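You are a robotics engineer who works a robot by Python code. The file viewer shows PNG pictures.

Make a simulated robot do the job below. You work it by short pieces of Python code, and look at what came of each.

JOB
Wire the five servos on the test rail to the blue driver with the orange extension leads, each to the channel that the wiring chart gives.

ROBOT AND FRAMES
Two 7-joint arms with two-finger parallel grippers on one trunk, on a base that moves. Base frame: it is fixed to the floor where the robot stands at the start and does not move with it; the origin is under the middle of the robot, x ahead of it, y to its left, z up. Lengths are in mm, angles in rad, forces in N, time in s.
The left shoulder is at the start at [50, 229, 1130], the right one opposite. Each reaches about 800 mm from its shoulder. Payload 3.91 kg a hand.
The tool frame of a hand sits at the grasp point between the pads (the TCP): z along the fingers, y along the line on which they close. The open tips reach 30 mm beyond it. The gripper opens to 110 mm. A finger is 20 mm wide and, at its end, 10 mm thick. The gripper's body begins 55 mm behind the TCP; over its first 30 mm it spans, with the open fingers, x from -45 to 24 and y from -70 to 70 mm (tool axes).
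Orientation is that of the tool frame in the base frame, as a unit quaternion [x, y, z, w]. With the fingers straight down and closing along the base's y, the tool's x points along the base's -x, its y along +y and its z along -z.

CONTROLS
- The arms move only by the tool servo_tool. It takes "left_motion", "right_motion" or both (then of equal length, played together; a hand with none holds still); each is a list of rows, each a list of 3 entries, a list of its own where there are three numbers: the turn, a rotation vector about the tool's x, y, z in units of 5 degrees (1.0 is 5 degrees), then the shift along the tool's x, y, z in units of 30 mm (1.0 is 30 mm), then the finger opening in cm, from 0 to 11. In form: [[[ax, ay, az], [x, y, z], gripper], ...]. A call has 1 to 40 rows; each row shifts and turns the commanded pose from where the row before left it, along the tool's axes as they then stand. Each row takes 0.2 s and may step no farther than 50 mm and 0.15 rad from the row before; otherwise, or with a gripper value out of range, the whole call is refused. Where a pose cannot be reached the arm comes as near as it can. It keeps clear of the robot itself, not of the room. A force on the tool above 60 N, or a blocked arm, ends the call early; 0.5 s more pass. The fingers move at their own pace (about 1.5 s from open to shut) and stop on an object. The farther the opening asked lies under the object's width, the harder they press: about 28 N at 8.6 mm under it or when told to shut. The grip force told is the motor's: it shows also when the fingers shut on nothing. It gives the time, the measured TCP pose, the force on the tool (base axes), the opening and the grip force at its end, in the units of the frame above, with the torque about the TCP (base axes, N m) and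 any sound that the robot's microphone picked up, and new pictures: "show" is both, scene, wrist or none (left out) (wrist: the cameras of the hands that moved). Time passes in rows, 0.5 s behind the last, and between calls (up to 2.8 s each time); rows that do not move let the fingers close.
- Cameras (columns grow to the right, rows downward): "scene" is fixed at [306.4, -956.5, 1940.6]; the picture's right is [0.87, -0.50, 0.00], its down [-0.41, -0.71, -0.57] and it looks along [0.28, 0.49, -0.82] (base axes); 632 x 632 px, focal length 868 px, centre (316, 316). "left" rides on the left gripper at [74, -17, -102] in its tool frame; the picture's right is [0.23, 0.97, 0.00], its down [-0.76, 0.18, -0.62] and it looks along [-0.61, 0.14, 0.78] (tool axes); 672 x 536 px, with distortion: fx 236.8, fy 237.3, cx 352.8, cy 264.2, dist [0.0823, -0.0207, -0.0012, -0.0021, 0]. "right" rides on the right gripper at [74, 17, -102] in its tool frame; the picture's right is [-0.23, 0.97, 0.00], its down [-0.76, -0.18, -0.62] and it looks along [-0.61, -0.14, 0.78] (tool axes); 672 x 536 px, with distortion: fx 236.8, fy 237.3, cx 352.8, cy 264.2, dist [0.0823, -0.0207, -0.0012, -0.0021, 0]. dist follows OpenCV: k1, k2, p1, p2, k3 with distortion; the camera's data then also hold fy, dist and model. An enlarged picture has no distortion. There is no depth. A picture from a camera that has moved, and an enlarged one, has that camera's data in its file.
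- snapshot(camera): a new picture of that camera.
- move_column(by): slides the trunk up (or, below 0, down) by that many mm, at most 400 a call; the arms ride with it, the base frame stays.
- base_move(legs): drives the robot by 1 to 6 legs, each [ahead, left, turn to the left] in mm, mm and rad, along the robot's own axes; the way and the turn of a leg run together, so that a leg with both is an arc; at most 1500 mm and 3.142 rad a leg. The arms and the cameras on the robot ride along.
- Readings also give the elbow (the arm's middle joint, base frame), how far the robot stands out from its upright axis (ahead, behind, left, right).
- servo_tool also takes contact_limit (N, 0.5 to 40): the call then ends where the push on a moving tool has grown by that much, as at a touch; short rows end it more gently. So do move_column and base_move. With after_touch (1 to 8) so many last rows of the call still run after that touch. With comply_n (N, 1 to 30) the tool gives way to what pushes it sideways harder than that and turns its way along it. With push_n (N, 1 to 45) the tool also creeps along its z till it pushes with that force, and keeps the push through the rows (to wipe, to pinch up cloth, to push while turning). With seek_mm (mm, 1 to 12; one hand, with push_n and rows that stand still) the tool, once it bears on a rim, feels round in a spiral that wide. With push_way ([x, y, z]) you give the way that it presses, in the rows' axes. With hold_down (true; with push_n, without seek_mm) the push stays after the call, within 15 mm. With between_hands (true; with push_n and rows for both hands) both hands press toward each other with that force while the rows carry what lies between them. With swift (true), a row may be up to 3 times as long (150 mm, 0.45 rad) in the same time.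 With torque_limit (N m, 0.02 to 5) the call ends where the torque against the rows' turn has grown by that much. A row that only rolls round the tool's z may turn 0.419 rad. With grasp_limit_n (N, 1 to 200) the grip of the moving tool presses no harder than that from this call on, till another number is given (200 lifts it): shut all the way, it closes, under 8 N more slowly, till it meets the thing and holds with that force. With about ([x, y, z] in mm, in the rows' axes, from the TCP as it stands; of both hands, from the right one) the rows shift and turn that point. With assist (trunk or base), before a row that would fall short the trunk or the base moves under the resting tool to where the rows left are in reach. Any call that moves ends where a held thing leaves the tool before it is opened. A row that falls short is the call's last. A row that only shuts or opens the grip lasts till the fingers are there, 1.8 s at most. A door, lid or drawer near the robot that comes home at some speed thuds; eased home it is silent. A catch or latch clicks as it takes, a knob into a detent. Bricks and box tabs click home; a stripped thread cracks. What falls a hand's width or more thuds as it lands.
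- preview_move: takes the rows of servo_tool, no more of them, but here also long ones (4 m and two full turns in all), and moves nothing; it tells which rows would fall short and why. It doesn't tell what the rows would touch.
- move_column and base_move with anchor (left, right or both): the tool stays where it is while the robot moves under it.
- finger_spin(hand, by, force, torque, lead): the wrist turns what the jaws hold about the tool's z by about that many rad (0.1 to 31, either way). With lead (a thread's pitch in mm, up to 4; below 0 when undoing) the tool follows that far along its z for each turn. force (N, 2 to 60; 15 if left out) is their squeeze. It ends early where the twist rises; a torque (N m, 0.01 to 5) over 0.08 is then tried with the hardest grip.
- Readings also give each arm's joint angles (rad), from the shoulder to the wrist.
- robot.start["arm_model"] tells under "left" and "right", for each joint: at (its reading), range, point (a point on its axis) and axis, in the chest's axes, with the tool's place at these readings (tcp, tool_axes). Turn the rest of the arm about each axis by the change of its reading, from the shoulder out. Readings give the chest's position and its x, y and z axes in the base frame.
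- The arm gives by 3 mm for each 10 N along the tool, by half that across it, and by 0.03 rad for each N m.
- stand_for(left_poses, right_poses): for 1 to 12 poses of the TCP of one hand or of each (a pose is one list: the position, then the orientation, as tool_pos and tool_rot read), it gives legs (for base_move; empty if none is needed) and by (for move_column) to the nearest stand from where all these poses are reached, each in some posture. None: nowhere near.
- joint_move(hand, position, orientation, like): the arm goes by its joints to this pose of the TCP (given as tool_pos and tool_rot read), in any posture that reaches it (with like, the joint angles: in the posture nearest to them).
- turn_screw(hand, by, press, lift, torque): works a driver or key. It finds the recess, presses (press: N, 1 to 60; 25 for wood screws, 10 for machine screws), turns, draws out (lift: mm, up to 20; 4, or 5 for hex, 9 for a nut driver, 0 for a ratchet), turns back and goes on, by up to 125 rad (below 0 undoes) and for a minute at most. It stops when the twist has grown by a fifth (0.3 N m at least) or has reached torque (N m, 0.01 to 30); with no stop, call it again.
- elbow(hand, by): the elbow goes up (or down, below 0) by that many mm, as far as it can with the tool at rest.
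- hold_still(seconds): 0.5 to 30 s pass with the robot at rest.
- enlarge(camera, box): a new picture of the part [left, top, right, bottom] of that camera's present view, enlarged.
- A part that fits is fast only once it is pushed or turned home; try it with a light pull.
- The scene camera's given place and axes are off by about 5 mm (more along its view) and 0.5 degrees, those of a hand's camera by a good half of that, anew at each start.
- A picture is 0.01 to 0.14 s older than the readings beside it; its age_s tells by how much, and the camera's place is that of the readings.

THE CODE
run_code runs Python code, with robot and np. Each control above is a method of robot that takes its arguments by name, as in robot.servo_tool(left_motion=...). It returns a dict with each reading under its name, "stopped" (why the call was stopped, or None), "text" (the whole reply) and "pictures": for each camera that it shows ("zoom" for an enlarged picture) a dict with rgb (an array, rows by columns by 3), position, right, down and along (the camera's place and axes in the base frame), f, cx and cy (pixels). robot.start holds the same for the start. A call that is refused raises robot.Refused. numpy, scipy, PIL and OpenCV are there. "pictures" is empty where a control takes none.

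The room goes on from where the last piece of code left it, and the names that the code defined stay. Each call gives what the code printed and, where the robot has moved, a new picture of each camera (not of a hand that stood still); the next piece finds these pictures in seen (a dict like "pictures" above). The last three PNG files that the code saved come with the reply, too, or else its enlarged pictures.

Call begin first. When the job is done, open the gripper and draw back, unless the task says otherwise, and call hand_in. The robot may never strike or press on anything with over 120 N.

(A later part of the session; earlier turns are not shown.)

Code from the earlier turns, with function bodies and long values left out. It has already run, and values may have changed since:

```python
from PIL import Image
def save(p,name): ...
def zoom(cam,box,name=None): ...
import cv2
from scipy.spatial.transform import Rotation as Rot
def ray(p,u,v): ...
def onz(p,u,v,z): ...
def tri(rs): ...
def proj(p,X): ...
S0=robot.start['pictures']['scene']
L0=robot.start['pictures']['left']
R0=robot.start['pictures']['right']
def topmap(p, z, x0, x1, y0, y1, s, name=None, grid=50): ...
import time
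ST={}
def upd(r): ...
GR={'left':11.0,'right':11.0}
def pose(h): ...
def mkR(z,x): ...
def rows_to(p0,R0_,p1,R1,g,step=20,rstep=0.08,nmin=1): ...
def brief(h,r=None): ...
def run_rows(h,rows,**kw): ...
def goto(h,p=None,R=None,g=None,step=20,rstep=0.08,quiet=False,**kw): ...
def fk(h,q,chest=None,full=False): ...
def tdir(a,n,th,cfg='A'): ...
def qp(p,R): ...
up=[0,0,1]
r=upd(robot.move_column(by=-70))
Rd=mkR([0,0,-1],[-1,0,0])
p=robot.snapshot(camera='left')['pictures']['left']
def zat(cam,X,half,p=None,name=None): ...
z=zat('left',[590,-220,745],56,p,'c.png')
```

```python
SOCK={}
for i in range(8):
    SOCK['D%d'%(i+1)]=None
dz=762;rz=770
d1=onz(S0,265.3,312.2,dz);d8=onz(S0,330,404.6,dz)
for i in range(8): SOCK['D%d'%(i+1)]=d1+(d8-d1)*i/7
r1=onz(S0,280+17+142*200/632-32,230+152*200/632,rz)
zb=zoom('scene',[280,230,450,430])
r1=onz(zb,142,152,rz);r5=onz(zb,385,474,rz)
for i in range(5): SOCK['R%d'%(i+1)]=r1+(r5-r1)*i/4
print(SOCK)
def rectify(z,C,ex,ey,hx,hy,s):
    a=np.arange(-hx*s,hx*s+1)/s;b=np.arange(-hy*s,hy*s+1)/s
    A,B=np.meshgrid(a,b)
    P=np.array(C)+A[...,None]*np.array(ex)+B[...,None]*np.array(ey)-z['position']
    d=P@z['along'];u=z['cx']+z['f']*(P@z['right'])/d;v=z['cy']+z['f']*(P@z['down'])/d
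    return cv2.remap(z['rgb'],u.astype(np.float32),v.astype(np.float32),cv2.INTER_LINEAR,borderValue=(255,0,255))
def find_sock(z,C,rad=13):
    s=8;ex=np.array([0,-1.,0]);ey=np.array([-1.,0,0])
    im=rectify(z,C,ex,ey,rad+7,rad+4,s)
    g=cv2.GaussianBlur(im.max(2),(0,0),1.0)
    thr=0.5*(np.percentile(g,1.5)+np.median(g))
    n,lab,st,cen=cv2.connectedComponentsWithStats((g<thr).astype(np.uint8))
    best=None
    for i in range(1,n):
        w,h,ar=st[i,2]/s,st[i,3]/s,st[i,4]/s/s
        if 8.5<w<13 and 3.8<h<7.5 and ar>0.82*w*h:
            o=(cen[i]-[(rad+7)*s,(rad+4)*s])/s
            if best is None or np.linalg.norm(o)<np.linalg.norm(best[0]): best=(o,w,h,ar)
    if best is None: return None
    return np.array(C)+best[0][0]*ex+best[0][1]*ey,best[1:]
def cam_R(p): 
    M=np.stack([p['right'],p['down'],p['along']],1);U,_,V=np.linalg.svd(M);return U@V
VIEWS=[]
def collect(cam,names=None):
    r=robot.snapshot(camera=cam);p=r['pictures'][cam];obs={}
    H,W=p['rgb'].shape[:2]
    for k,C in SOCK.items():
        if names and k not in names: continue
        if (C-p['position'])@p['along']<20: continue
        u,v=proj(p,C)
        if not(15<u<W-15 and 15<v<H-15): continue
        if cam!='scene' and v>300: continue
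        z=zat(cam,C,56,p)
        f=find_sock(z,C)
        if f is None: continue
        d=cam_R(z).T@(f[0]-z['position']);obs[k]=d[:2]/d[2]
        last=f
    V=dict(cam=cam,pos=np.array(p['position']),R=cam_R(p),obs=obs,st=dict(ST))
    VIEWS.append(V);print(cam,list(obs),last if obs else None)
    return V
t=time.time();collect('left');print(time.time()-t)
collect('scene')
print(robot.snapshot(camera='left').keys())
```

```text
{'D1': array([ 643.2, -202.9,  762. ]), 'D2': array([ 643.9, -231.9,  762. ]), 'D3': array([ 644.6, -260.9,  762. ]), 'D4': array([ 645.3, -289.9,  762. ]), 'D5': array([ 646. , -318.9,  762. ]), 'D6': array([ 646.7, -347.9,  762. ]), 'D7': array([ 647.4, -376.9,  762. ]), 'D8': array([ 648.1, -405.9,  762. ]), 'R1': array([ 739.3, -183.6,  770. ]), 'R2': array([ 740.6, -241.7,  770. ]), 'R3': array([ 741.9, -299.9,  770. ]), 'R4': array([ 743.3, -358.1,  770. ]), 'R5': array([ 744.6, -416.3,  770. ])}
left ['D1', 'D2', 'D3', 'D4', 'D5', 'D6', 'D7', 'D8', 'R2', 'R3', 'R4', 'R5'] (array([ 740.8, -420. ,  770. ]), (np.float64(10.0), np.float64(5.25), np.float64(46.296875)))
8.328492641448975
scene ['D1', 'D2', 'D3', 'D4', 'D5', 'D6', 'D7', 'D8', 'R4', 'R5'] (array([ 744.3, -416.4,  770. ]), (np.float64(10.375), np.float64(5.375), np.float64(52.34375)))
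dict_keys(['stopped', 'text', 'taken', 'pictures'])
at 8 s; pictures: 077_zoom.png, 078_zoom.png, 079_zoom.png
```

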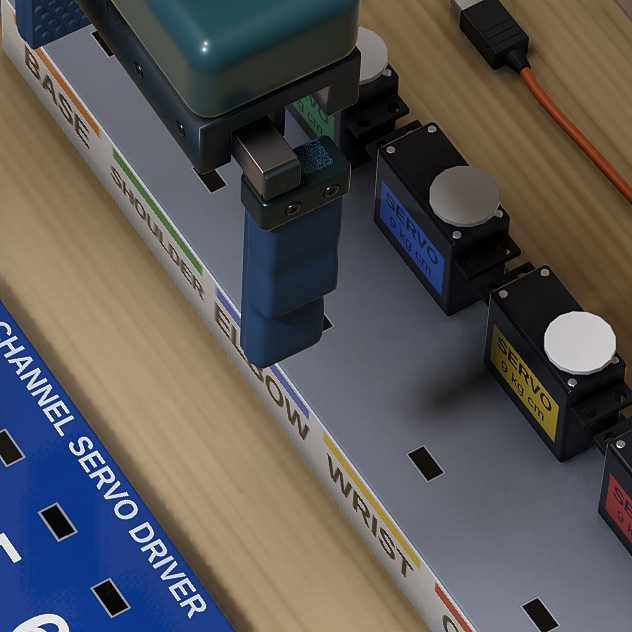

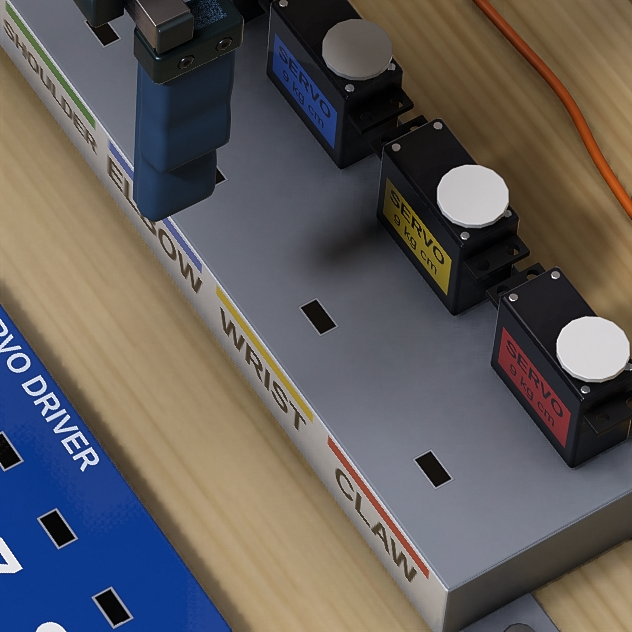

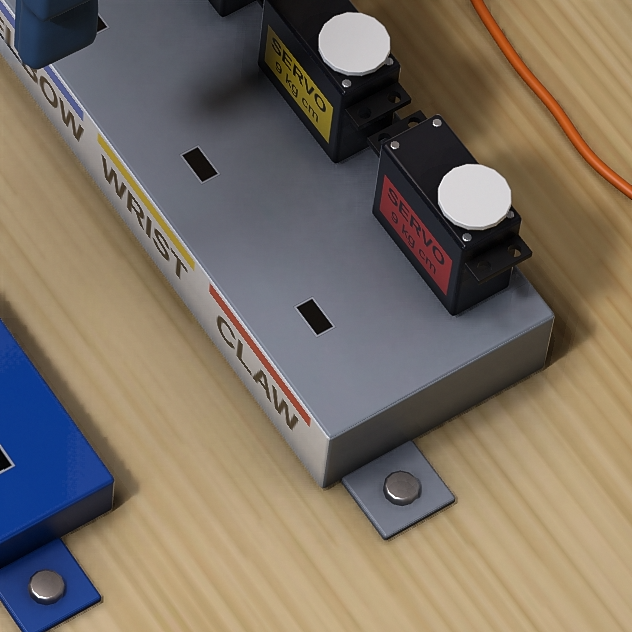

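```python
def Rz(d): return Rot.from_euler('z',d,degrees=True).as_matrix()
def Ry(d): return Rot.from_euler('y',d,degrees=True).as_matrix()
def Rx(d): return Rot.from_euler('x',d,degrees=True).as_matrix()
def safe_goto(h,p,R,**kw):
    p0,R0_=pose(h);rows=rows_to(p0,R0_,np.array(p,float),R,GR[h])
    t=robot.preview_move(**{h+'_motion':rows[:40]})['text']
    if 'every row' not in t: print('PREVIEW',t);return None
    return goto(h,p,R,**kw)
for pp,R in [([700,-280,880],Ry(-25)@Rd),([660,-250,870],Rz(-40)@Rd),([670,-250,880],Rz(-75)@Rd),([680,-300,880],Rz(35)@Rd),([660,-300,880],Rz(70)@Rx(-15)@Rd),([690,-300,880],Rx(-25)@Rd),([680,-250,870],Ry(15)@Rd)]:
    if safe_goto('left',pp,R) is not None: collect('left')
```

```text
left pos [ 699.2 -281.6  881.2] z [0.422, -0.003, -0.907] x [-0.907, -0.003, -0.422] F [-0.2, 0.2, 0.7] w 110.2 ff 0.1 stop None
  err [-0.8 -1.6  1.2] [-0.25, 0.04, 0.06] q [1.824, 0.195, -1.923, 1.492, -1.731, 1.175, -1.778]
left ['D1', 'D2', 'D3', 'R1', 'R2', 'R3', 'R4', 'R5'] (array([ 738.6, -417.7,  770. ]), (np.float64(10.25), np.float64(5.25), np.float64(51.53125)))
left pos [ 657.7 -249.7  869. ] z [0.002, 0.006, -1.0] x [-0.763, 0.646, 0.002] F [0.1, 0.0, 0.2] w 110.2 ff 0.0 stop None
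  err [-2.3  0.3 -1. ] [0.32, -0.12, -0.24] q [1.742, 0.251, -1.824, 1.37, -1.368, 1.405, -2.761]
left ['D1', 'D2', 'D3', 'D4', 'D5', 'R1', 'R3', 'R4'] (array([ 739.7, -360.1,  770. ]), (np.float64(10.25), np.float64(5.25), np.float64(51.5625)))
PREVIEW left hand would fall short: row 4, 5, 6, 7, 8 (row 4: joint 7 at its end (1 is at the shoulder); short by 2.0 mm and 0.052 rad; another posture of the arm reaches the last pose; with assist the robot looks for a place from which the rows are in reach)
left pos [ 681.6 -298.5  881.4] z [-0.004, 0.001, -1.0] x [-0.817, -0.576, 0.003] F [0.2, 0.6, 0.0] w 110.2 ff 0.0 stop None
  err [1.6 1.5 1.4] [0.04, 0.25, 0.17] q [1.772, 0.056, -1.869, 1.107, -1.255, 1.412, -1.532]
left ['D1', 'D2', 'D3', 'D4', 'D5', 'D6', 'D7', 'R1', 'R2', 'R3', 'R4', 'R5'] (array([ 741.6, -418. ,  770. ]), (np.float64(10.375), np.float64(5.25), np.float64(52.484375)))
left pos [ 662.2 -301.4  879.4] z [0.246, -0.089, -0.965] x [-0.34, -0.94, -0.0] F [0.2, -0.4, 0.1] w 110.2 ff 0.0 stop None
  err [ 2.2 -1.4 -0.6] [-0.04, -0.18, 0.11] q [1.888, 0.173, -1.977, 1.503, -1.442, 1.098, -0.621]
left ['D1', 'D2', 'D3', 'D4', 'D5', 'D6', 'D7', 'R1', 'R2', 'R3', 'R4', 'R5'] (array([ 740.4, -417.6,  770. ]), (np.float64(10.25), np.float64(5.25), np.float64(52.21875)))
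left pos [ 688.3 -299.8  880.3] z [0.0, -0.424, -0.906] x [-1.0, 0.0, -0.0] F [0.4, -0.5, -0.2] w 110.2 ff 0.1 stop None
  err [-1.7  0.2  0.3] [-0.07, 0.0, 0.0] q [1.627, 0.3, -1.695, 1.271, -1.218, 1.131, -2.246]
left ['D1', 'D2', 'D3', 'D4', 'D5', 'D6', 'D7', 'D8', 'R3', 'R4', 'R5'] (array([ 739.9, -417.8,  770. ]), (np.float64(10.25), np.float64(5.25), np.float64(51.6875)))
left pos [ 679.7 -251.2  869.5] z [-0.256, 0.0, -0.967] x [-0.967, 0.0, 0.256] F [0.3, -1.0, -0.1] w 110.2 ff 0.0 stop None
  err [-0.3 -1.2 -0.5] [0.0, -0.18, 0.0] q [1.667, 0.093, -1.813, 0.927, -1.166, 1.623, -2.339]
left ['D1', 'D2', 'D3', 'D4', 'D5', 'D6', 'D7', 'D8', 'R1', 'R2', 'R5'] (array([ 739.9, -417.9,  770. ]), (np.float64(10.375), np.float64(5.25), np.float64(52.015625)))
at 24 s; pictures: scene, left, 167_zoom.png, 168_zoom.png, 169_zoom.png
```

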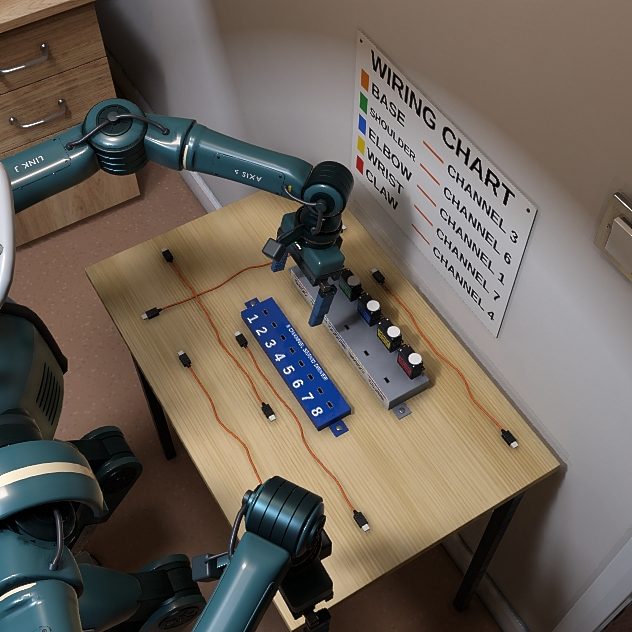

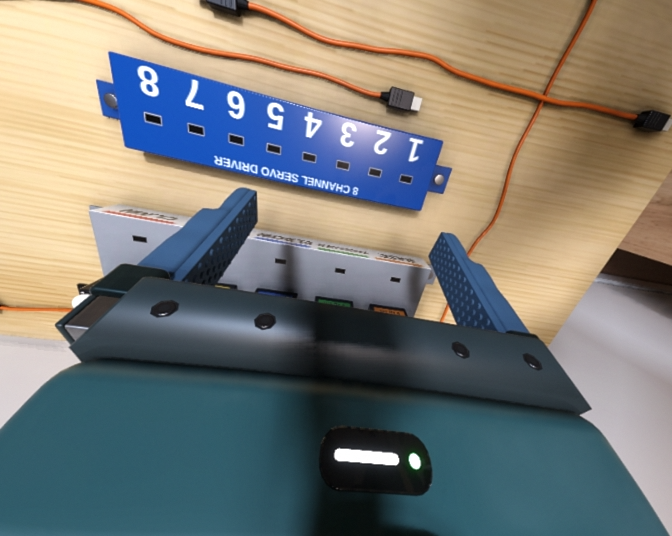

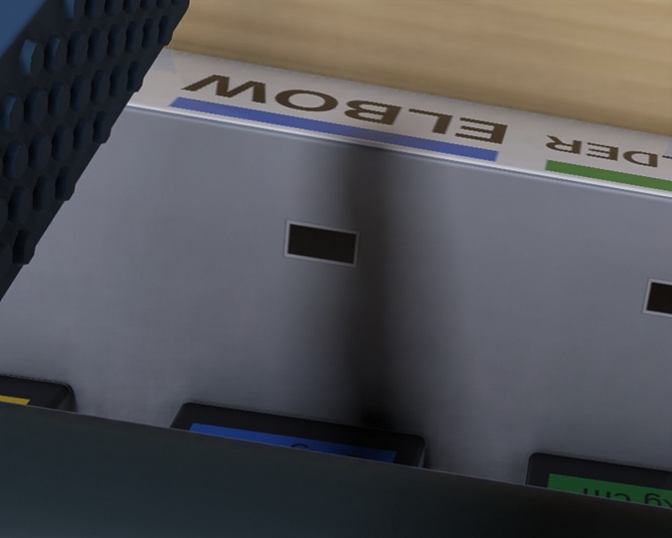

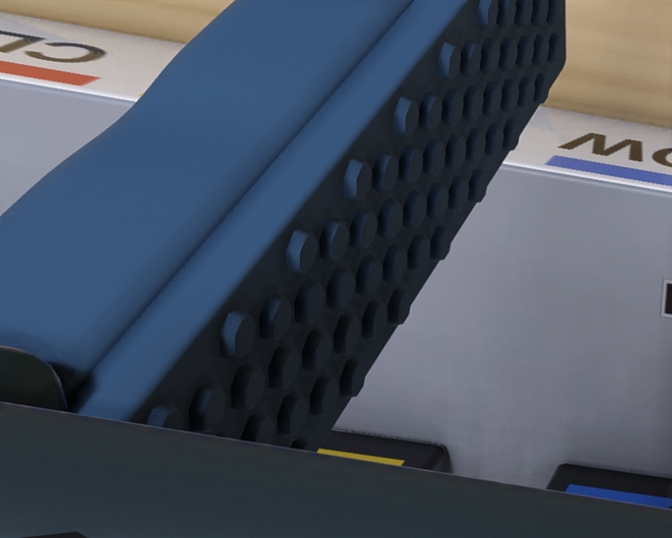

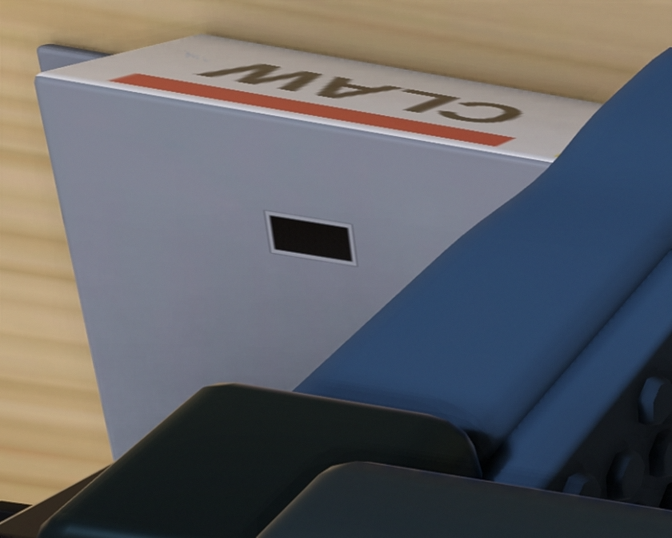

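```python
from scipy.optimize import least_squares
def socks_from(x):
    S={}
    c,yaw,pit=x[0:3],x[3],x[4]
    for i in range(8): S['D%d'%(i+1)]=c+(i-3.5)*pit*np.array([np.sin(yaw),-np.cos(yaw),0])
    c,yaw,pit=x[5:8],x[8],x[9]
    for i in range(5): S['R%d'%(i+1)]=c+(i-2)*pit*np.array([np.sin(yaw),-np.cos(yaw),0])
    return S
CAMS=['left','right','scene']
def bundle(views,sp=0.6,sr=0.002,so=0.0002):
    n=len(views)
    def res(x):
        S=socks_from(x);out=[]
        for j,V in enumerate(views):
            m=x[10+6*CAMS.index(V['cam']):][:6];e=x[28+6*j:][:6]
            R=V['R']@Rot.from_rotvec(m[3:]).as_matrix();P=V['pos']+V['R']@m[:3]
            R=Rot.from_rotvec(e[3:]).as_matrix()@R;P=P+e[:3]
            for k,o in V['obs'].items():
                d=R.T@(S[k]-P);out+=list((d[:2]/d[2]-o)/(so if V['cam']!='scene' else so/3))
            f=1 if V['cam']!='scene' else 0.001
            out+=list(e[:3]/sp/f)+list(e[3:]/sr/f)
        for c in range(3):
            m=x[10+6*c:][:6];out+=list(m[:3]/(3 if c<2 else 7))+list(m[3:]/(0.005 if c<2 else 0.009))
        return np.array(out)
    x0=np.zeros(28+6*n);x0[:10]=[643,-304,762,0.024,29,740,-300,770,0.024,58]
    s=least_squares(res,x0,x_scale='jac',loss='soft_l1')
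    return s
s=bundle(VIEWS);x=s.x
with np.printoptions(precision=4):
    print(x[:10]);print(x[10:28].reshape(3,6));print(x[28:].reshape(-1,6));print(np.sqrt(np.mean(s.fun**2)))
    cov=np.linalg.inv(s.jac.T@s.jac);print(np.sqrt(np.diag(cov))[:28])
    for V in VIEWS:
        if V['cam']=='scene':continue
        st=V['st'];h=V['cam'];P=np.array(st[h+'_tool_pos']);R=Rot.from_quat(st[h+'_tool_rot']).as_matrix()
        Pf,Rf=fk(h,st[h+'_joint angles'],(np.array(st['chest position']),np.array(st['chest axes']).T))
        print(R.T@(V['pos']-P),Rot.from_matrix(R.T@V['R']).as_rotvec(),'fk',Rf.T@(V['pos']-Pf),st['chest position'])
```

```text
[ 643.308  -303.4875  756.5878    0.0216   29.0337  738.368  -301.4583  768.5176    0.0214   58.0487]
[[ 1.3456 -0.3327  1.2238  0.0004 -0.0017 -0.0024]
 [ 0.     -0.     -0.     -0.      0.      0.    ]
 [-2.8456  0.2804 -1.0903 -0.0019  0.0004  0.0009]]
[[ 0.0231  0.8003 -0.8911  0.0012  0.0006  0.0001]
 [-0.      0.      0.     -0.      0.     -0.    ]
 [ 0.5462  0.0597 -0.0519 -0.0003 -0.0011  0.0001]
 [-0.2895 -0.1553 -0.2015  0.0007  0.002  -0.001 ]
 [-0.8497 -0.4303 -0.0436  0.0005 -0.0002  0.0005]
 [-0.0986 -0.0889  1.02    0.0008 -0.0008 -0.001 ]
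 [ 0.1466  0.2046  0.4428  0.0003 -0.0002  0.0008]
 [ 0.3441 -0.1542 -0.096  -0.0008  0.0004  0.0012]]
0.7167055019435461
[0.6005 0.4992 1.4594 0.0026 0.1449 0.6229 0.5215 1.4342 0.0026 0.2906 0.5589 0.7415 1.0555 0.0015 0.0018 0.0021 3.     3.     3.     0.005  0.005  0.005
 3.2089 3.0288 6.3348 0.0021 0.0023 0.0025]
[  72.5415  -17.5554 -101.4107] [-0.5651 -0.451   1.2893] fk [  71.2404  -16.7796 -100.0137] [149.5, -285.4, 1060.9]
[  73.5973  -16.0418 -100.4676] [-0.5665 -0.4479  1.2887] fk [  74.1473  -16.1649 -100.9634] [150.7, -285.5, 1057.9]
[  72.0879  -14.8065 -100.4364] [-0.568  -0.4524  1.2862] fk [  73.7983  -15.3788 -101.171 ] [150.6, -285.6, 1057.8]
[  70.9026  -16.8731 -100.326 ] [-0.5665 -0.4498  1.2888] fk [  71.2836  -16.5427 -100.0146] [149.9, -285.9, 1056.8]
[ 72.3528 -16.2272 -99.863 ] [-0.5696 -0.4478  1.2862] fk [ 71.6737 -15.7051 -97.9507] [150.6, -286.0, 1060.8]
[ 72.3    -15.244  -99.8473] [-0.5672 -0.4503  1.2859] fk [  73.8674  -14.8811 -100.2744] [151.2, -286.2, 1061.9]
[  71.104   -15.3    -100.2489] [-0.5672 -0.4493  1.2891] fk [ 73.5136 -15.6095 -99.5186] [151.3, -286.3, 1061.9]
at 24 s; pictures: none, as the robot has not moved
```

```python
SOCK=socks_from(x);MOUNT={c:x[10+6*i:][:6].copy() for i,c in enumerate(CAMS)}
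def fix(p,cam):
    m=MOUNT[cam];R0_=cam_R(p);R=R0_@Rot.from_rotvec(m[3:]).as_matrix()
    q=dict(p);q['position']=np.array(p['position'])+R0_@m[:3];q['right'],q['down'],q['along']=R[:,0],R[:,1],R[:,2];q['cam']=cam
    return q
def snap(cam): return fix(robot.snapshot(camera=cam)['pictures'][cam],cam)
def look(cam,X,half=56,name=None,p=None):
    z=fix(zat(cam,X,half,p),cam)
    if name: save(z,name)
    return z
goto('left',[590,-200,830],Rz(20)@Ry(10)@Rd)
za=look('left',[585,-225,742],45,'a.png')
goto('left',[560,-190,800],Rz(60)@Ry(-15)@Rd)
zb=look('left',[585,-225,742],56,'b.png')
zc=look('scene',[585,-225,742],30,'c.png')
```

```text
left pos [ 590.7 -195.6  830. ] z [-0.165, -0.063, -0.984] x [-0.925, -0.336, 0.177] F [0.1, -0.3, 0.5] w 110.2 ff 0.1 stop None
  err [0.7 4.4 0. ] [-0.23, 0.09, 0.02] q [1.731, 0.478, -1.92, 1.655, -1.26, 1.302, -1.707]
left pos [ 559.7 -191.6  801.1] z [0.129, 0.224, -0.966] x [-0.481, -0.838, -0.258] F [1.0, 0.1, 0.4] w 110.2 ff 0.1 stop None
  err [-0.3 -1.6  1.1] [-0.04, -0.03, 0.16] q [1.838, 0.321, -2.121, 1.902, -1.618, 1.278, -0.546]
at 28 s; pictures: scene, left, a.png, b.png, c.png
```

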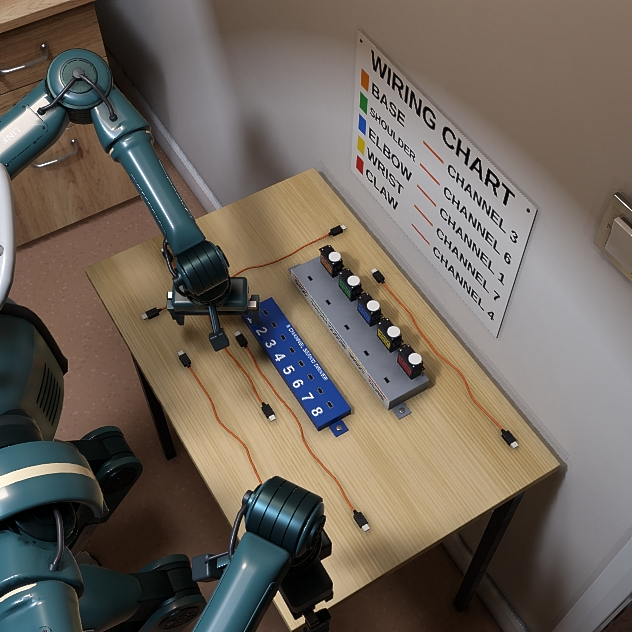

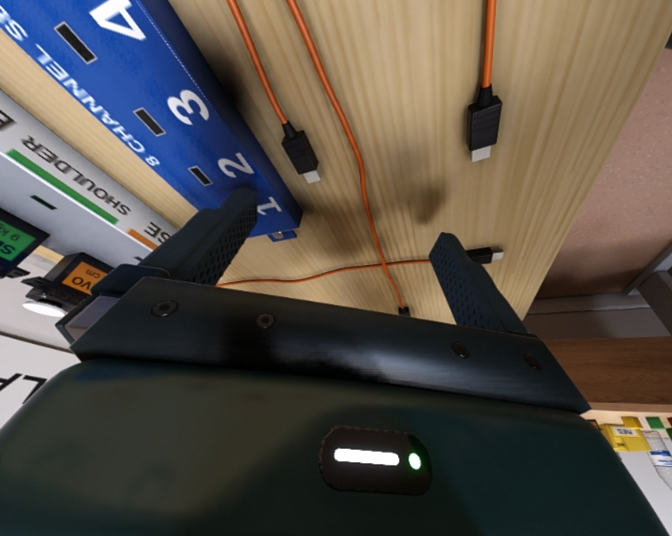

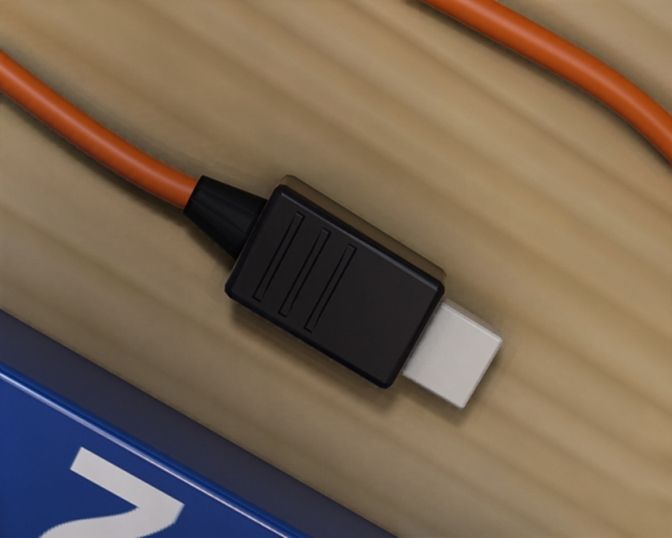

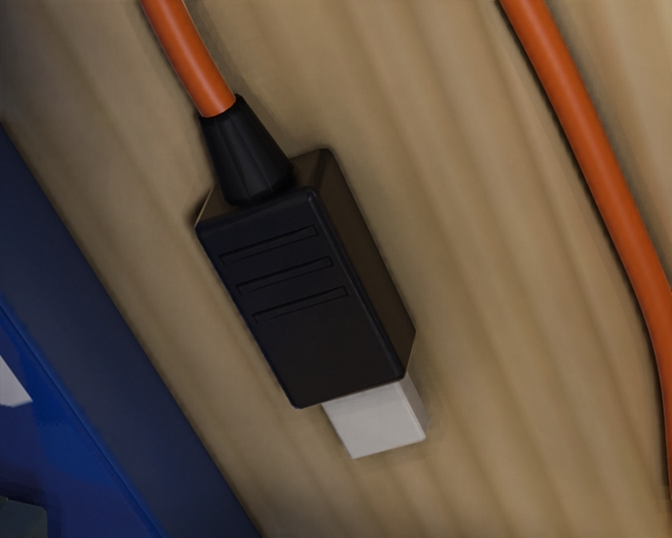

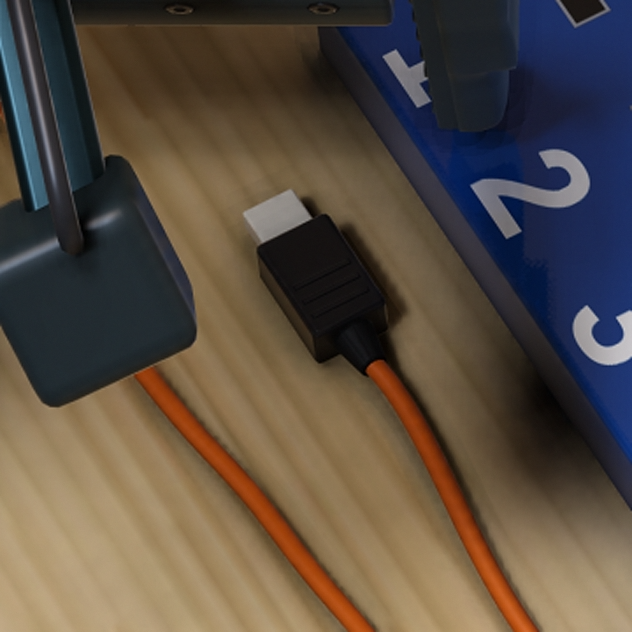

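```python
for nm,a,b,c in [('rear-',(280,183),(313,188),(311,339)),('rear+',(224,293),(195,228),(385,299)),('front-',(445,287),(405,377),(256,248)),('front+',(389,390),(296,410),(330,213)),('tip-',(501,338),(426,438),(244,211)),('tip+',(462,408),(353,459),(291,190))]:
    print(nm,tri([ray(za,*a),ray(zb,*b)]),tri([ray(za,*a),ray(zb,*b),ray(zc,*c)]))
print('bottom',tri([ray(za,287,175),ray(zb,330,148),ray(zc,318,364)]))
print('relief',tri([ray(za,193,193),ray(zb,218,106),ray(zc,374,368)]))
goto('left',[560,-190,870]);
```

```text
rear- (array([ 580.2, -233. ,  746.5]), [0.6786799395478477, 0.6786799395480002]) (array([ 579.2, -233.1,  747.3]), [0.5538341711184667, 1.308428298432469, 1.4057453978506285])
rear+ (array([ 592.8, -232.6,  746.3]), [0.5665120733871094, 0.5665120733872159]) (array([ 591.8, -232.8,  747.8]), [0.5381833055839029, 0.975792704005257, 0.8340107389097171])
front- (array([ 579.8, -213.5,  746.3]), [0.63976078909708, 0.6397607890971082]) (array([ 579.1, -213.6,  746.9]), [0.3935980173379126, 1.1036424469637702, 1.004401743785024])
front+ (array([ 592.2, -213. ,  746.5]), [0.6935589227627652, 0.6935589227628324]) (array([ 591.8, -213.2,  746.6]), [0.529582337213229, 0.9549235866299717, 0.6639757829722129])
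tip- (array([ 581.3, -205.5,  744.6]), [0.5664613518288941, 0.5664613518287007]) (array([ 580.7, -205.7,  745.3]), [0.33414249531653967, 0.9315534156159212, 0.7475228427124663])
tip+ (array([ 590. , -205.1,  744.6]), [0.608538313038844, 0.6085383130388358]) (array([ 589.3, -205.4,  745.1]), [0.47548593652003834, 1.0477596650707286, 1.0274077828323829])
bottom (array([ 579.5, -233. ,  739.2]), [0.42476147249292556, 1.0289222257630557, 1.0753781273318912])
relief (array([ 585.8, -240.4,  743.4]), [0.6000302919206166, 1.2584533011290633, 1.1045614399459869])
left pos [ 559.1 -192.5  869.8] z [0.126, 0.226, -0.966] x [-0.485, -0.835, -0.259] F [0.6, 0.1, -0.5] w 110.2 ff 0.0 stop None
  err [-0.9 -2.5 -0.2] [0.16, 0.24, -0.22] q [1.976, 0.365, -2.037, 1.932, -1.464, 1.372, -0.623]
at 29 s; pictures: scene, left
```

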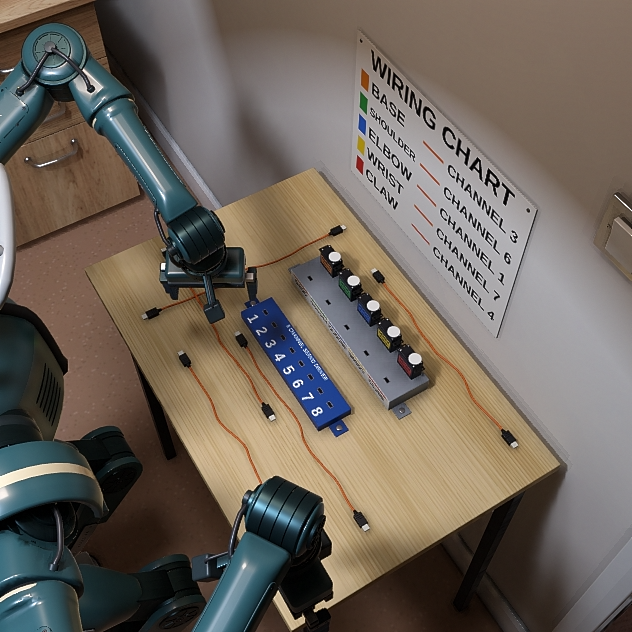

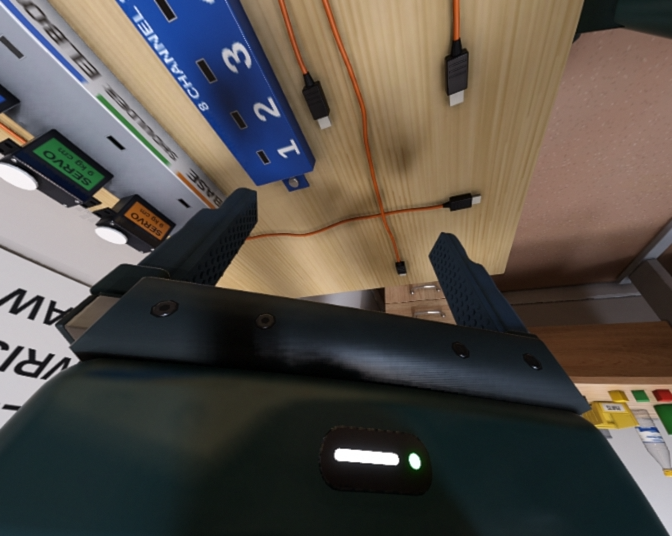

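```python
TZ=738.7
RCT={}  # camera axes in tool frame
RCT['left']=Rot.from_rotvec([-0.5672,-0.4499,1.2877]).as_matrix()@Rot.from_rotvec(MOUNT['left'][3:]).as_matrix()
PCT={'left':np.array([71.9,-14.6,-99.2])}
def intool(z,h):
    q=dict(z);R=RCT[h];q['position']=PCT[h].copy();q['right'],q['down'],q['along']=R[:,0],R[:,1],R[:,2];return q
def zt(h,Xt,half=56,name=None):
    p=intool(robot.snapshot(camera=h)['pictures'][h],h)
    return intool(zat(h,np.array(Xt,float),half,p,name),h)
goto('left',[520,-300,870],tdir([0,-1,0],up,45))
f1=zt('left',[0,-55,28],40,'a.png');f2=zt('left',[0,55,28],40,'b.png')
goto('left',g=2.0);robot.hold_still(seconds=1.5)
r=upd(robot.hold_still(seconds=0.5));print(ST['left_grip_width'])
f3=zt('left',[0,0,25],40,'c.png')
for f,w in [(f1,-55),(f2,55),(f3,-10),(f3,10)]:
    print([proj(f,[xx,w,30]) for xx in(10,-10)])
```

```text
left pos [ 521.4 -296.4  869.5] z [0.002, -0.707, -0.707] x [0.001, -0.707, 0.707] F [-0.9, 0.1, 0.3] w 110.2 ff 0.0 stop None
  err [ 1.4  3.6 -0.5] [0.03, -0.04, 0.11] q [1.625, 0.682, -1.831, 2.084, -1.435, 0.586, -0.293]
left pos [ 521.6 -296.4  869.5] z [0.002, -0.707, -0.707] x [0.002, -0.707, 0.707] F [-0.1, 0.1, 0.0] w 19.7 ff 0.1 stop None
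  err [0.2 0.  0. ] [-0.03, 0.03, 0.07] q [1.625, 0.682, -1.831, 2.084, -1.435, 0.585, -0.293]
19.7
[array([342.8, 121.3]), array([346.8, 384.6])]
[array([387.9, 142.9]), array([274.2, 357.4])]
[array([225.8,  80.4]), array([176.4, 318.5])]
[array([502. , 140.1]), array([431.8, 369.2])]
at 36 s; pictures: scene, left, a.png, b.png, c.png
```

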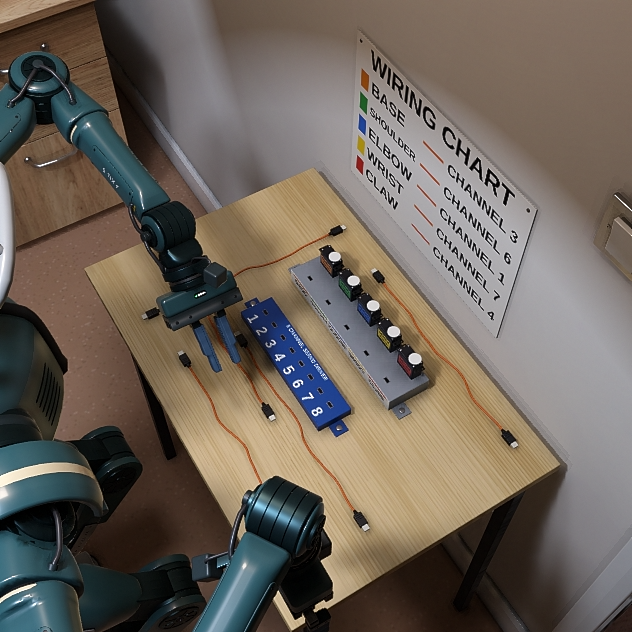

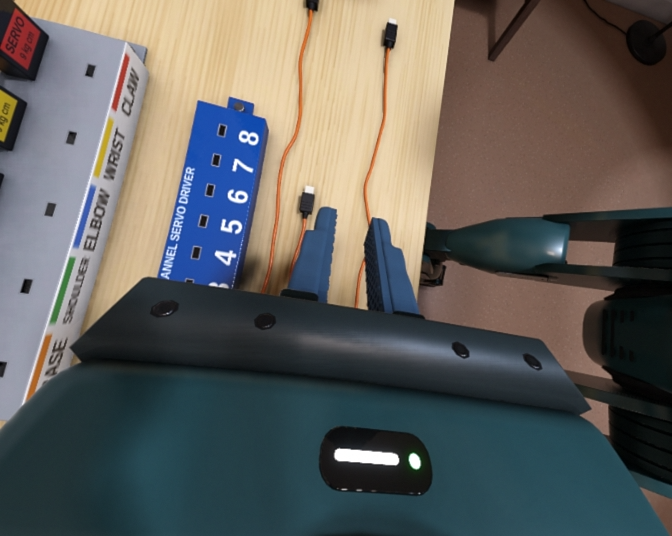

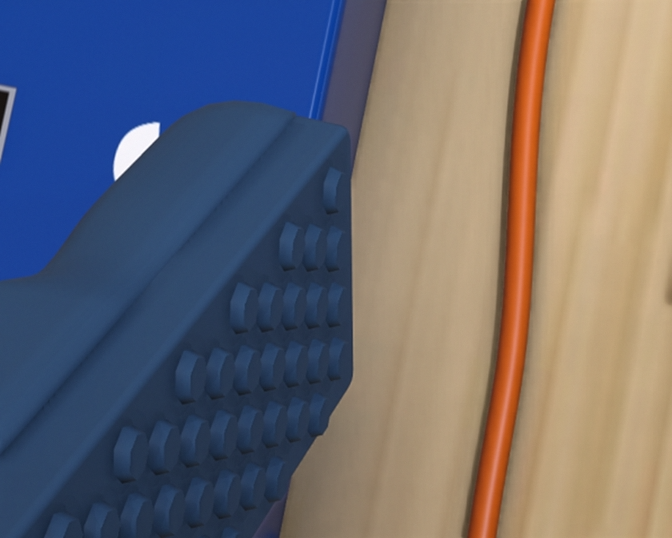

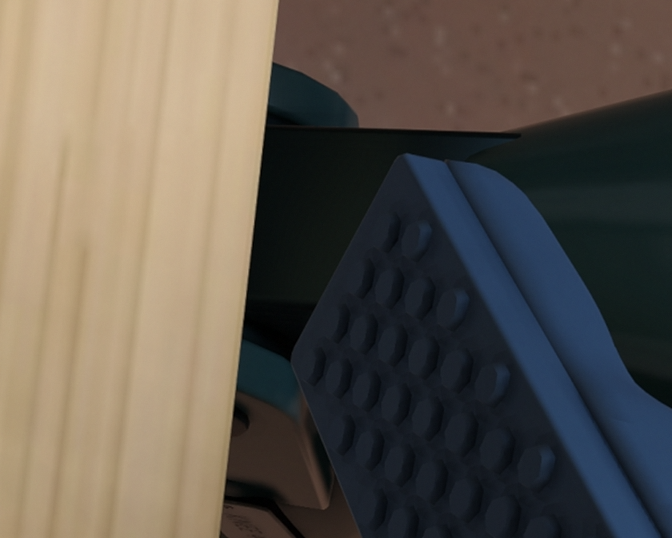

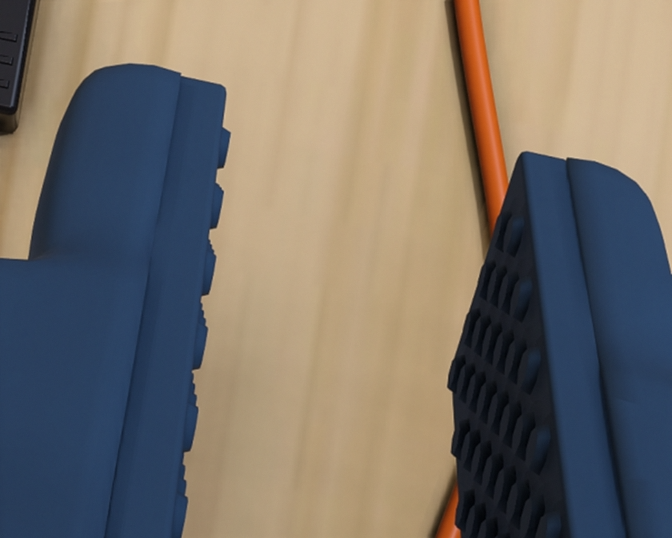

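```python
PCT['left']=np.array([71.9,-15.4,-99.2])
from scipy.optimize import minimize
import itertools
# plug frame: x=a (toward tip), y=width, z=n ; origin at shoulder centre
def boxpts(a0,a1,w,t): return np.array([[a,y,z] for a in(a0,a1) for y in(-w/2,w/2) for z in(-t/2,t/2)])
BODY=boxpts(-20,0,13,8);TIP=boxpts(0,8,9,4)
ang=np.linspace(0,2*np.pi,12,endpoint=False)
REL=np.array([[a,r*np.cos(t),r*np.sin(t)] for a,r in((-20,3.2),(-27.5,2.0)) for t in ang])
def projs(z,X):
    d=X-z['position'];a=d@z['along']
    return np.stack([z['cx']+z['f']*(d@z['right'])/a,z['cy']+z['f']*(d@z['down'])/a],-1)
def fillhull(im,uv,val):
    h=cv2.convexHull((uv*16).astype(np.int32));cv2.fillConvexPoly(im,h,val,cv2.LINE_AA,4)
def render(z,P,R):
    H,W=z['rgb'].shape[:2];d=np.zeros((H,W),np.uint8);w=np.zeros((H,W),np.uint8)
    b=projs(z,BODY@R.T+P);t=projs(z,TIP@R.T+P);rl=projs(z,REL@R.T+P)
    fillhull(d,b,255);fillhull(d,rl,255);fillhull(w,t,255)
    if (R.T@(z['position']-P))[0]>0: fillhull(d,t,0)
    else: fillhull(w,b,0)
    return d,w
def masks(z):
    im=cv2.GaussianBlur(z['rgb'],(0,0),0.8).astype(np.float32);r,g,b=im[...,0],im[...,1],im[...,2];mx=im.max(2)
    blue=((b-r)>0.28*b+3)
    dark=(mx<z.get('dthr',68))&~blue
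    white=(mx>110)&(np.abs(r-b)<0.13*mx)
    return dark,white,blue
def overlay(z,P,R,name=None,extra=[]):
    im=np.ascontiguousarray(z['rgb'].copy())
    for pts,col in((BODY,(0,255,0)),(TIP,(255,0,0))):
        uv=projs(z,pts@R.T+P)
        for i,j in itertools.combinations(range(8),2):
            if bin(i^j).count('1')==1: cv2.line(im,tuple((uv[i]*16).astype(int)),tuple((uv[j]*16).astype(int)),col,1,cv2.LINE_AA,4)
    for poly in extra:
        cv2.polylines(im,[(projs(z,np.array(poly))*16).astype(np.int32)],True,(255,255,0),1,cv2.LINE_AA,4)
    if name: Image.fromarray(im).save(name)
    return im
def score_fn(z):
    dark,white,blue=masks(z)
    sd=cv2.GaussianBlur(np.where(dark,1.,np.where(blue,0,-1.)).astype(np.float32),(0,0),1.0);sw=cv2.GaussianBlur(np.where(white,1.,np.where(blue,0,-1.)).astype(np.float32),(0,0),1.0)
    def f(P,R):
        d,w=render(z,P,R);return (float((d*sd).sum())+1.5*float((w*sw).sum()))/255
    return f
def flatR(yaw): return Rz(yaw)
def fit_flat(z,P0,yaw0,name=None,zc=None):
    f=score_fn(z);zc=TZ+4 if zc is None else zc
    c=lambda v:-f(np.array([v[0],v[1],zc]),Rz(v[2]))
    best=min([(c([P0[0]+i,P0[1]+j,yaw0]),P0[0]+i,P0[1]+j) for i in range(-9,10,3) for j in range(-9,10,3)])
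    v=np.array([best[1],best[2],yaw0],float)
    for s in(2,0.6):
        v=minimize(c,v,method='Nelder-Mead',options=dict(initial_simplex=np.vstack([v,v+np.diag([s,s,4*s])]),xatol=0.02,fatol=1)).x
    P=np.array([v[0],v[1],zc]);d,w=render(z,P,Rz(v[2]));q=-c(v)/((d.sum()+1.5*w.sum())/255)
    overlay(z,P,Rz(v[2]),name);print('plug',P,'yaw %.1f q %.2f'%(v[2],q))
    return P,v[2]
def grasp_pose(P,yaw,th,clear=0.5,margin=1.8):
    a=Rz(yaw)[:,0];R=tdir(a,up,th)
    a0=-margin-20*np.sin(np.radians(th))
    corner=np.array([P[0],P[1],TZ+clear])+a0*a
    return corner-R@np.array([-10,0,30]),R
zs=look('scene',[503,-570,TZ+4],30)
# E right is hidden from the scene camera by the right hand; use the first picture
P0=np.array([505,-578,TZ+4])
pg,Rg=grasp_pose(P0,-90,35)
print(pg,robot.preview_move(left_motion=rows_to(*pose('left'),pg+[0,0,40],Rg,2))['text'])
print(pose('right'))
```

```text
[ 505.  -545.9  764.6] every row is in reach
(array([ 432.4, -674.1,  972.1]), array([[-1.,  0.,  0.],
       [ 0.,  1.,  0.],
       [ 0.,  0., -1.]]))
at 36 s; pictures: scene, 194_zoom.png
```

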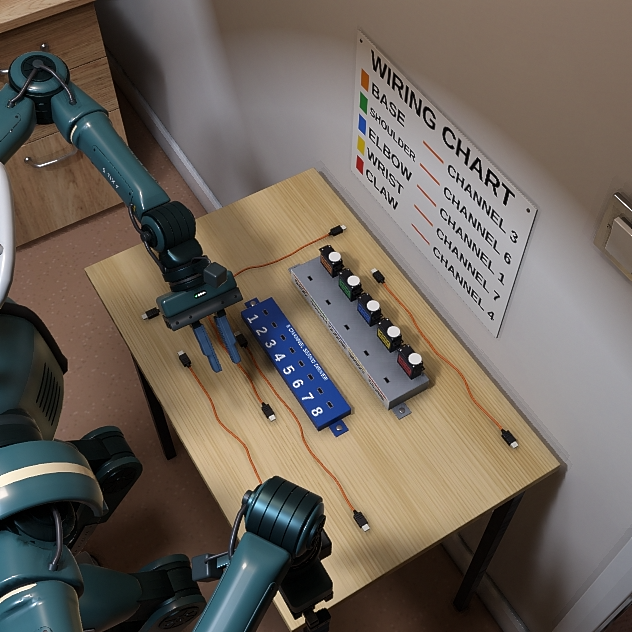

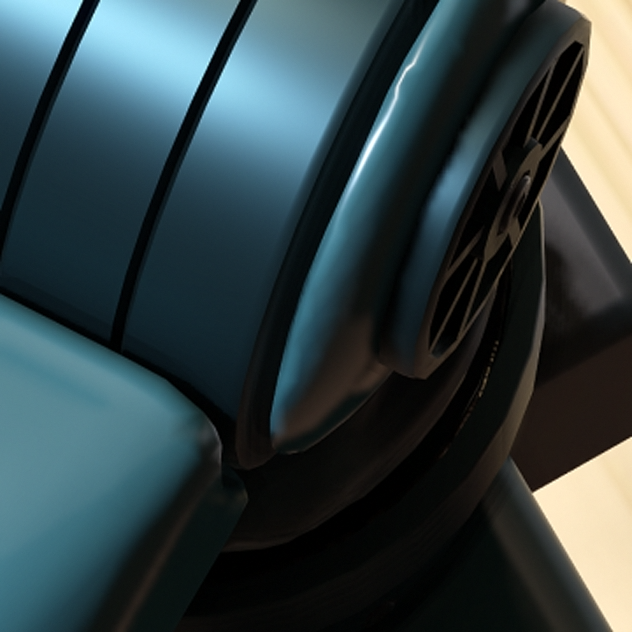

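```python
safe_goto('left',[470,60,950],Rz(45)@Rd)
safe_goto('right',[560,-450,930],Rz(-20)@Rd)
for pp,R in [([680,-330,890],Rd),([700,-330,880],Ry(-25)@Rd),([670,-330,880],Rz(-35)@Rd),([660,-300,880],Rz(-70)@Rx(15)@Rd),([690,-300,885],Rx(25)@Rd),([670,-370,875],Ry(12)@Rd),([660,-370,875],Rz(20)@Ry(-10)@Rd)]:
    if safe_goto('right',pp,R,quiet=True) is not None: collect('right')
brief('right')
Image.fromarray(robot.snapshot(camera='right')['pictures']['right']['rgb']).save('a.png')
```

```text
left pos [471.1  57.5 950.7] z [0.003, -0.003, -1.0] x [-0.708, -0.706, -0.0] F [0.3, 0.0, 0.2] w 19.7 ff 0.2 stop None
  err [ 1.1 -2.5  0.7] [-0.17, -0.19, -0.08] q [1.974, 1.475, -1.696, 2.231, -1.368, 1.759, -1.583]
right pos [ 560.6 -449.8  930.1] z [-0.004, -0.001, -1.0] x [-0.939, 0.343, 0.004] F [0.0, -0.1, 0.3] w 110.1 ff 0.0 stop None
  err [0.6 0.2 0.1] [-0.07, 0.25, -0.04] q [1.517, 0.764, -1.318, 1.969, -1.518, 1.787, -1.59]
right ['D1', 'D2', 'D3', 'D4', 'D5', 'D6', 'D7', 'D8', 'R1', 'R3', 'R4', 'R5'] (array([ 734.2, -424.7,  768.5]), (np.float64(10.25), np.float64(5.25), np.float64(51.25)))
right ['D7', 'D8', 'R1', 'R2', 'R3', 'R4', 'R5'] (array([ 732.4, -423.5,  768.5]), (np.float64(10.125), np.float64(5.125), np.float64(49.03125)))
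right ['D2', 'D3', 'D4', 'D5', 'D6', 'D7', 'D8', 'R1', 'R2', 'R3', 'R4', 'R5'] (array([ 732.3, -420.8,  768.5]), (np.float64(10.125), np.float64(5.125), np.float64(49.421875)))
right ['D1', 'D2', 'D3', 'D4', 'D5', 'D6', 'D7', 'D8', 'R1', 'R2', 'R3', 'R4', 'R5'] (array([ 733.8, -414.9,  768.5]), (np.float64(9.25), np.float64(4.875), np.float64(42.375)))
right ['D1', 'D2', 'D3', 'D4', 'D5', 'D6', 'D7', 'D8', 'R1', 'R2', 'R3'] (array([ 731.8, -307.7,  768.5]), (np.float64(10.25), np.float64(5.25), np.float64(49.96875)))
right ['D1', 'D2', 'D3', 'D4', 'D5', 'D6', 'D7', 'D8', 'R1', 'R3', 'R4'] (array([ 734.6, -366.3,  768.5]), (np.float64(10.375), np.float64(5.25), np.float64(51.890625)))
right ['D1', 'D2', 'D3', 'D4', 'D5', 'D6', 'D7', 'D8', 'R2', 'R3', 'R4', 'R5'] (array([ 736.1, -424.2,  768.5]), (np.float64(10.5), np.float64(5.5), np.float64(52.4375)))
right pos [ 658.  -368.7  876.3] z [0.162, 0.057, -0.985] x [-0.926, -0.337, -0.172] F [-0.4, 0.3, 0.2] w 110.1 ff 0.0 stop None
at 60 s; pictures: scene, right, left, a.png
```

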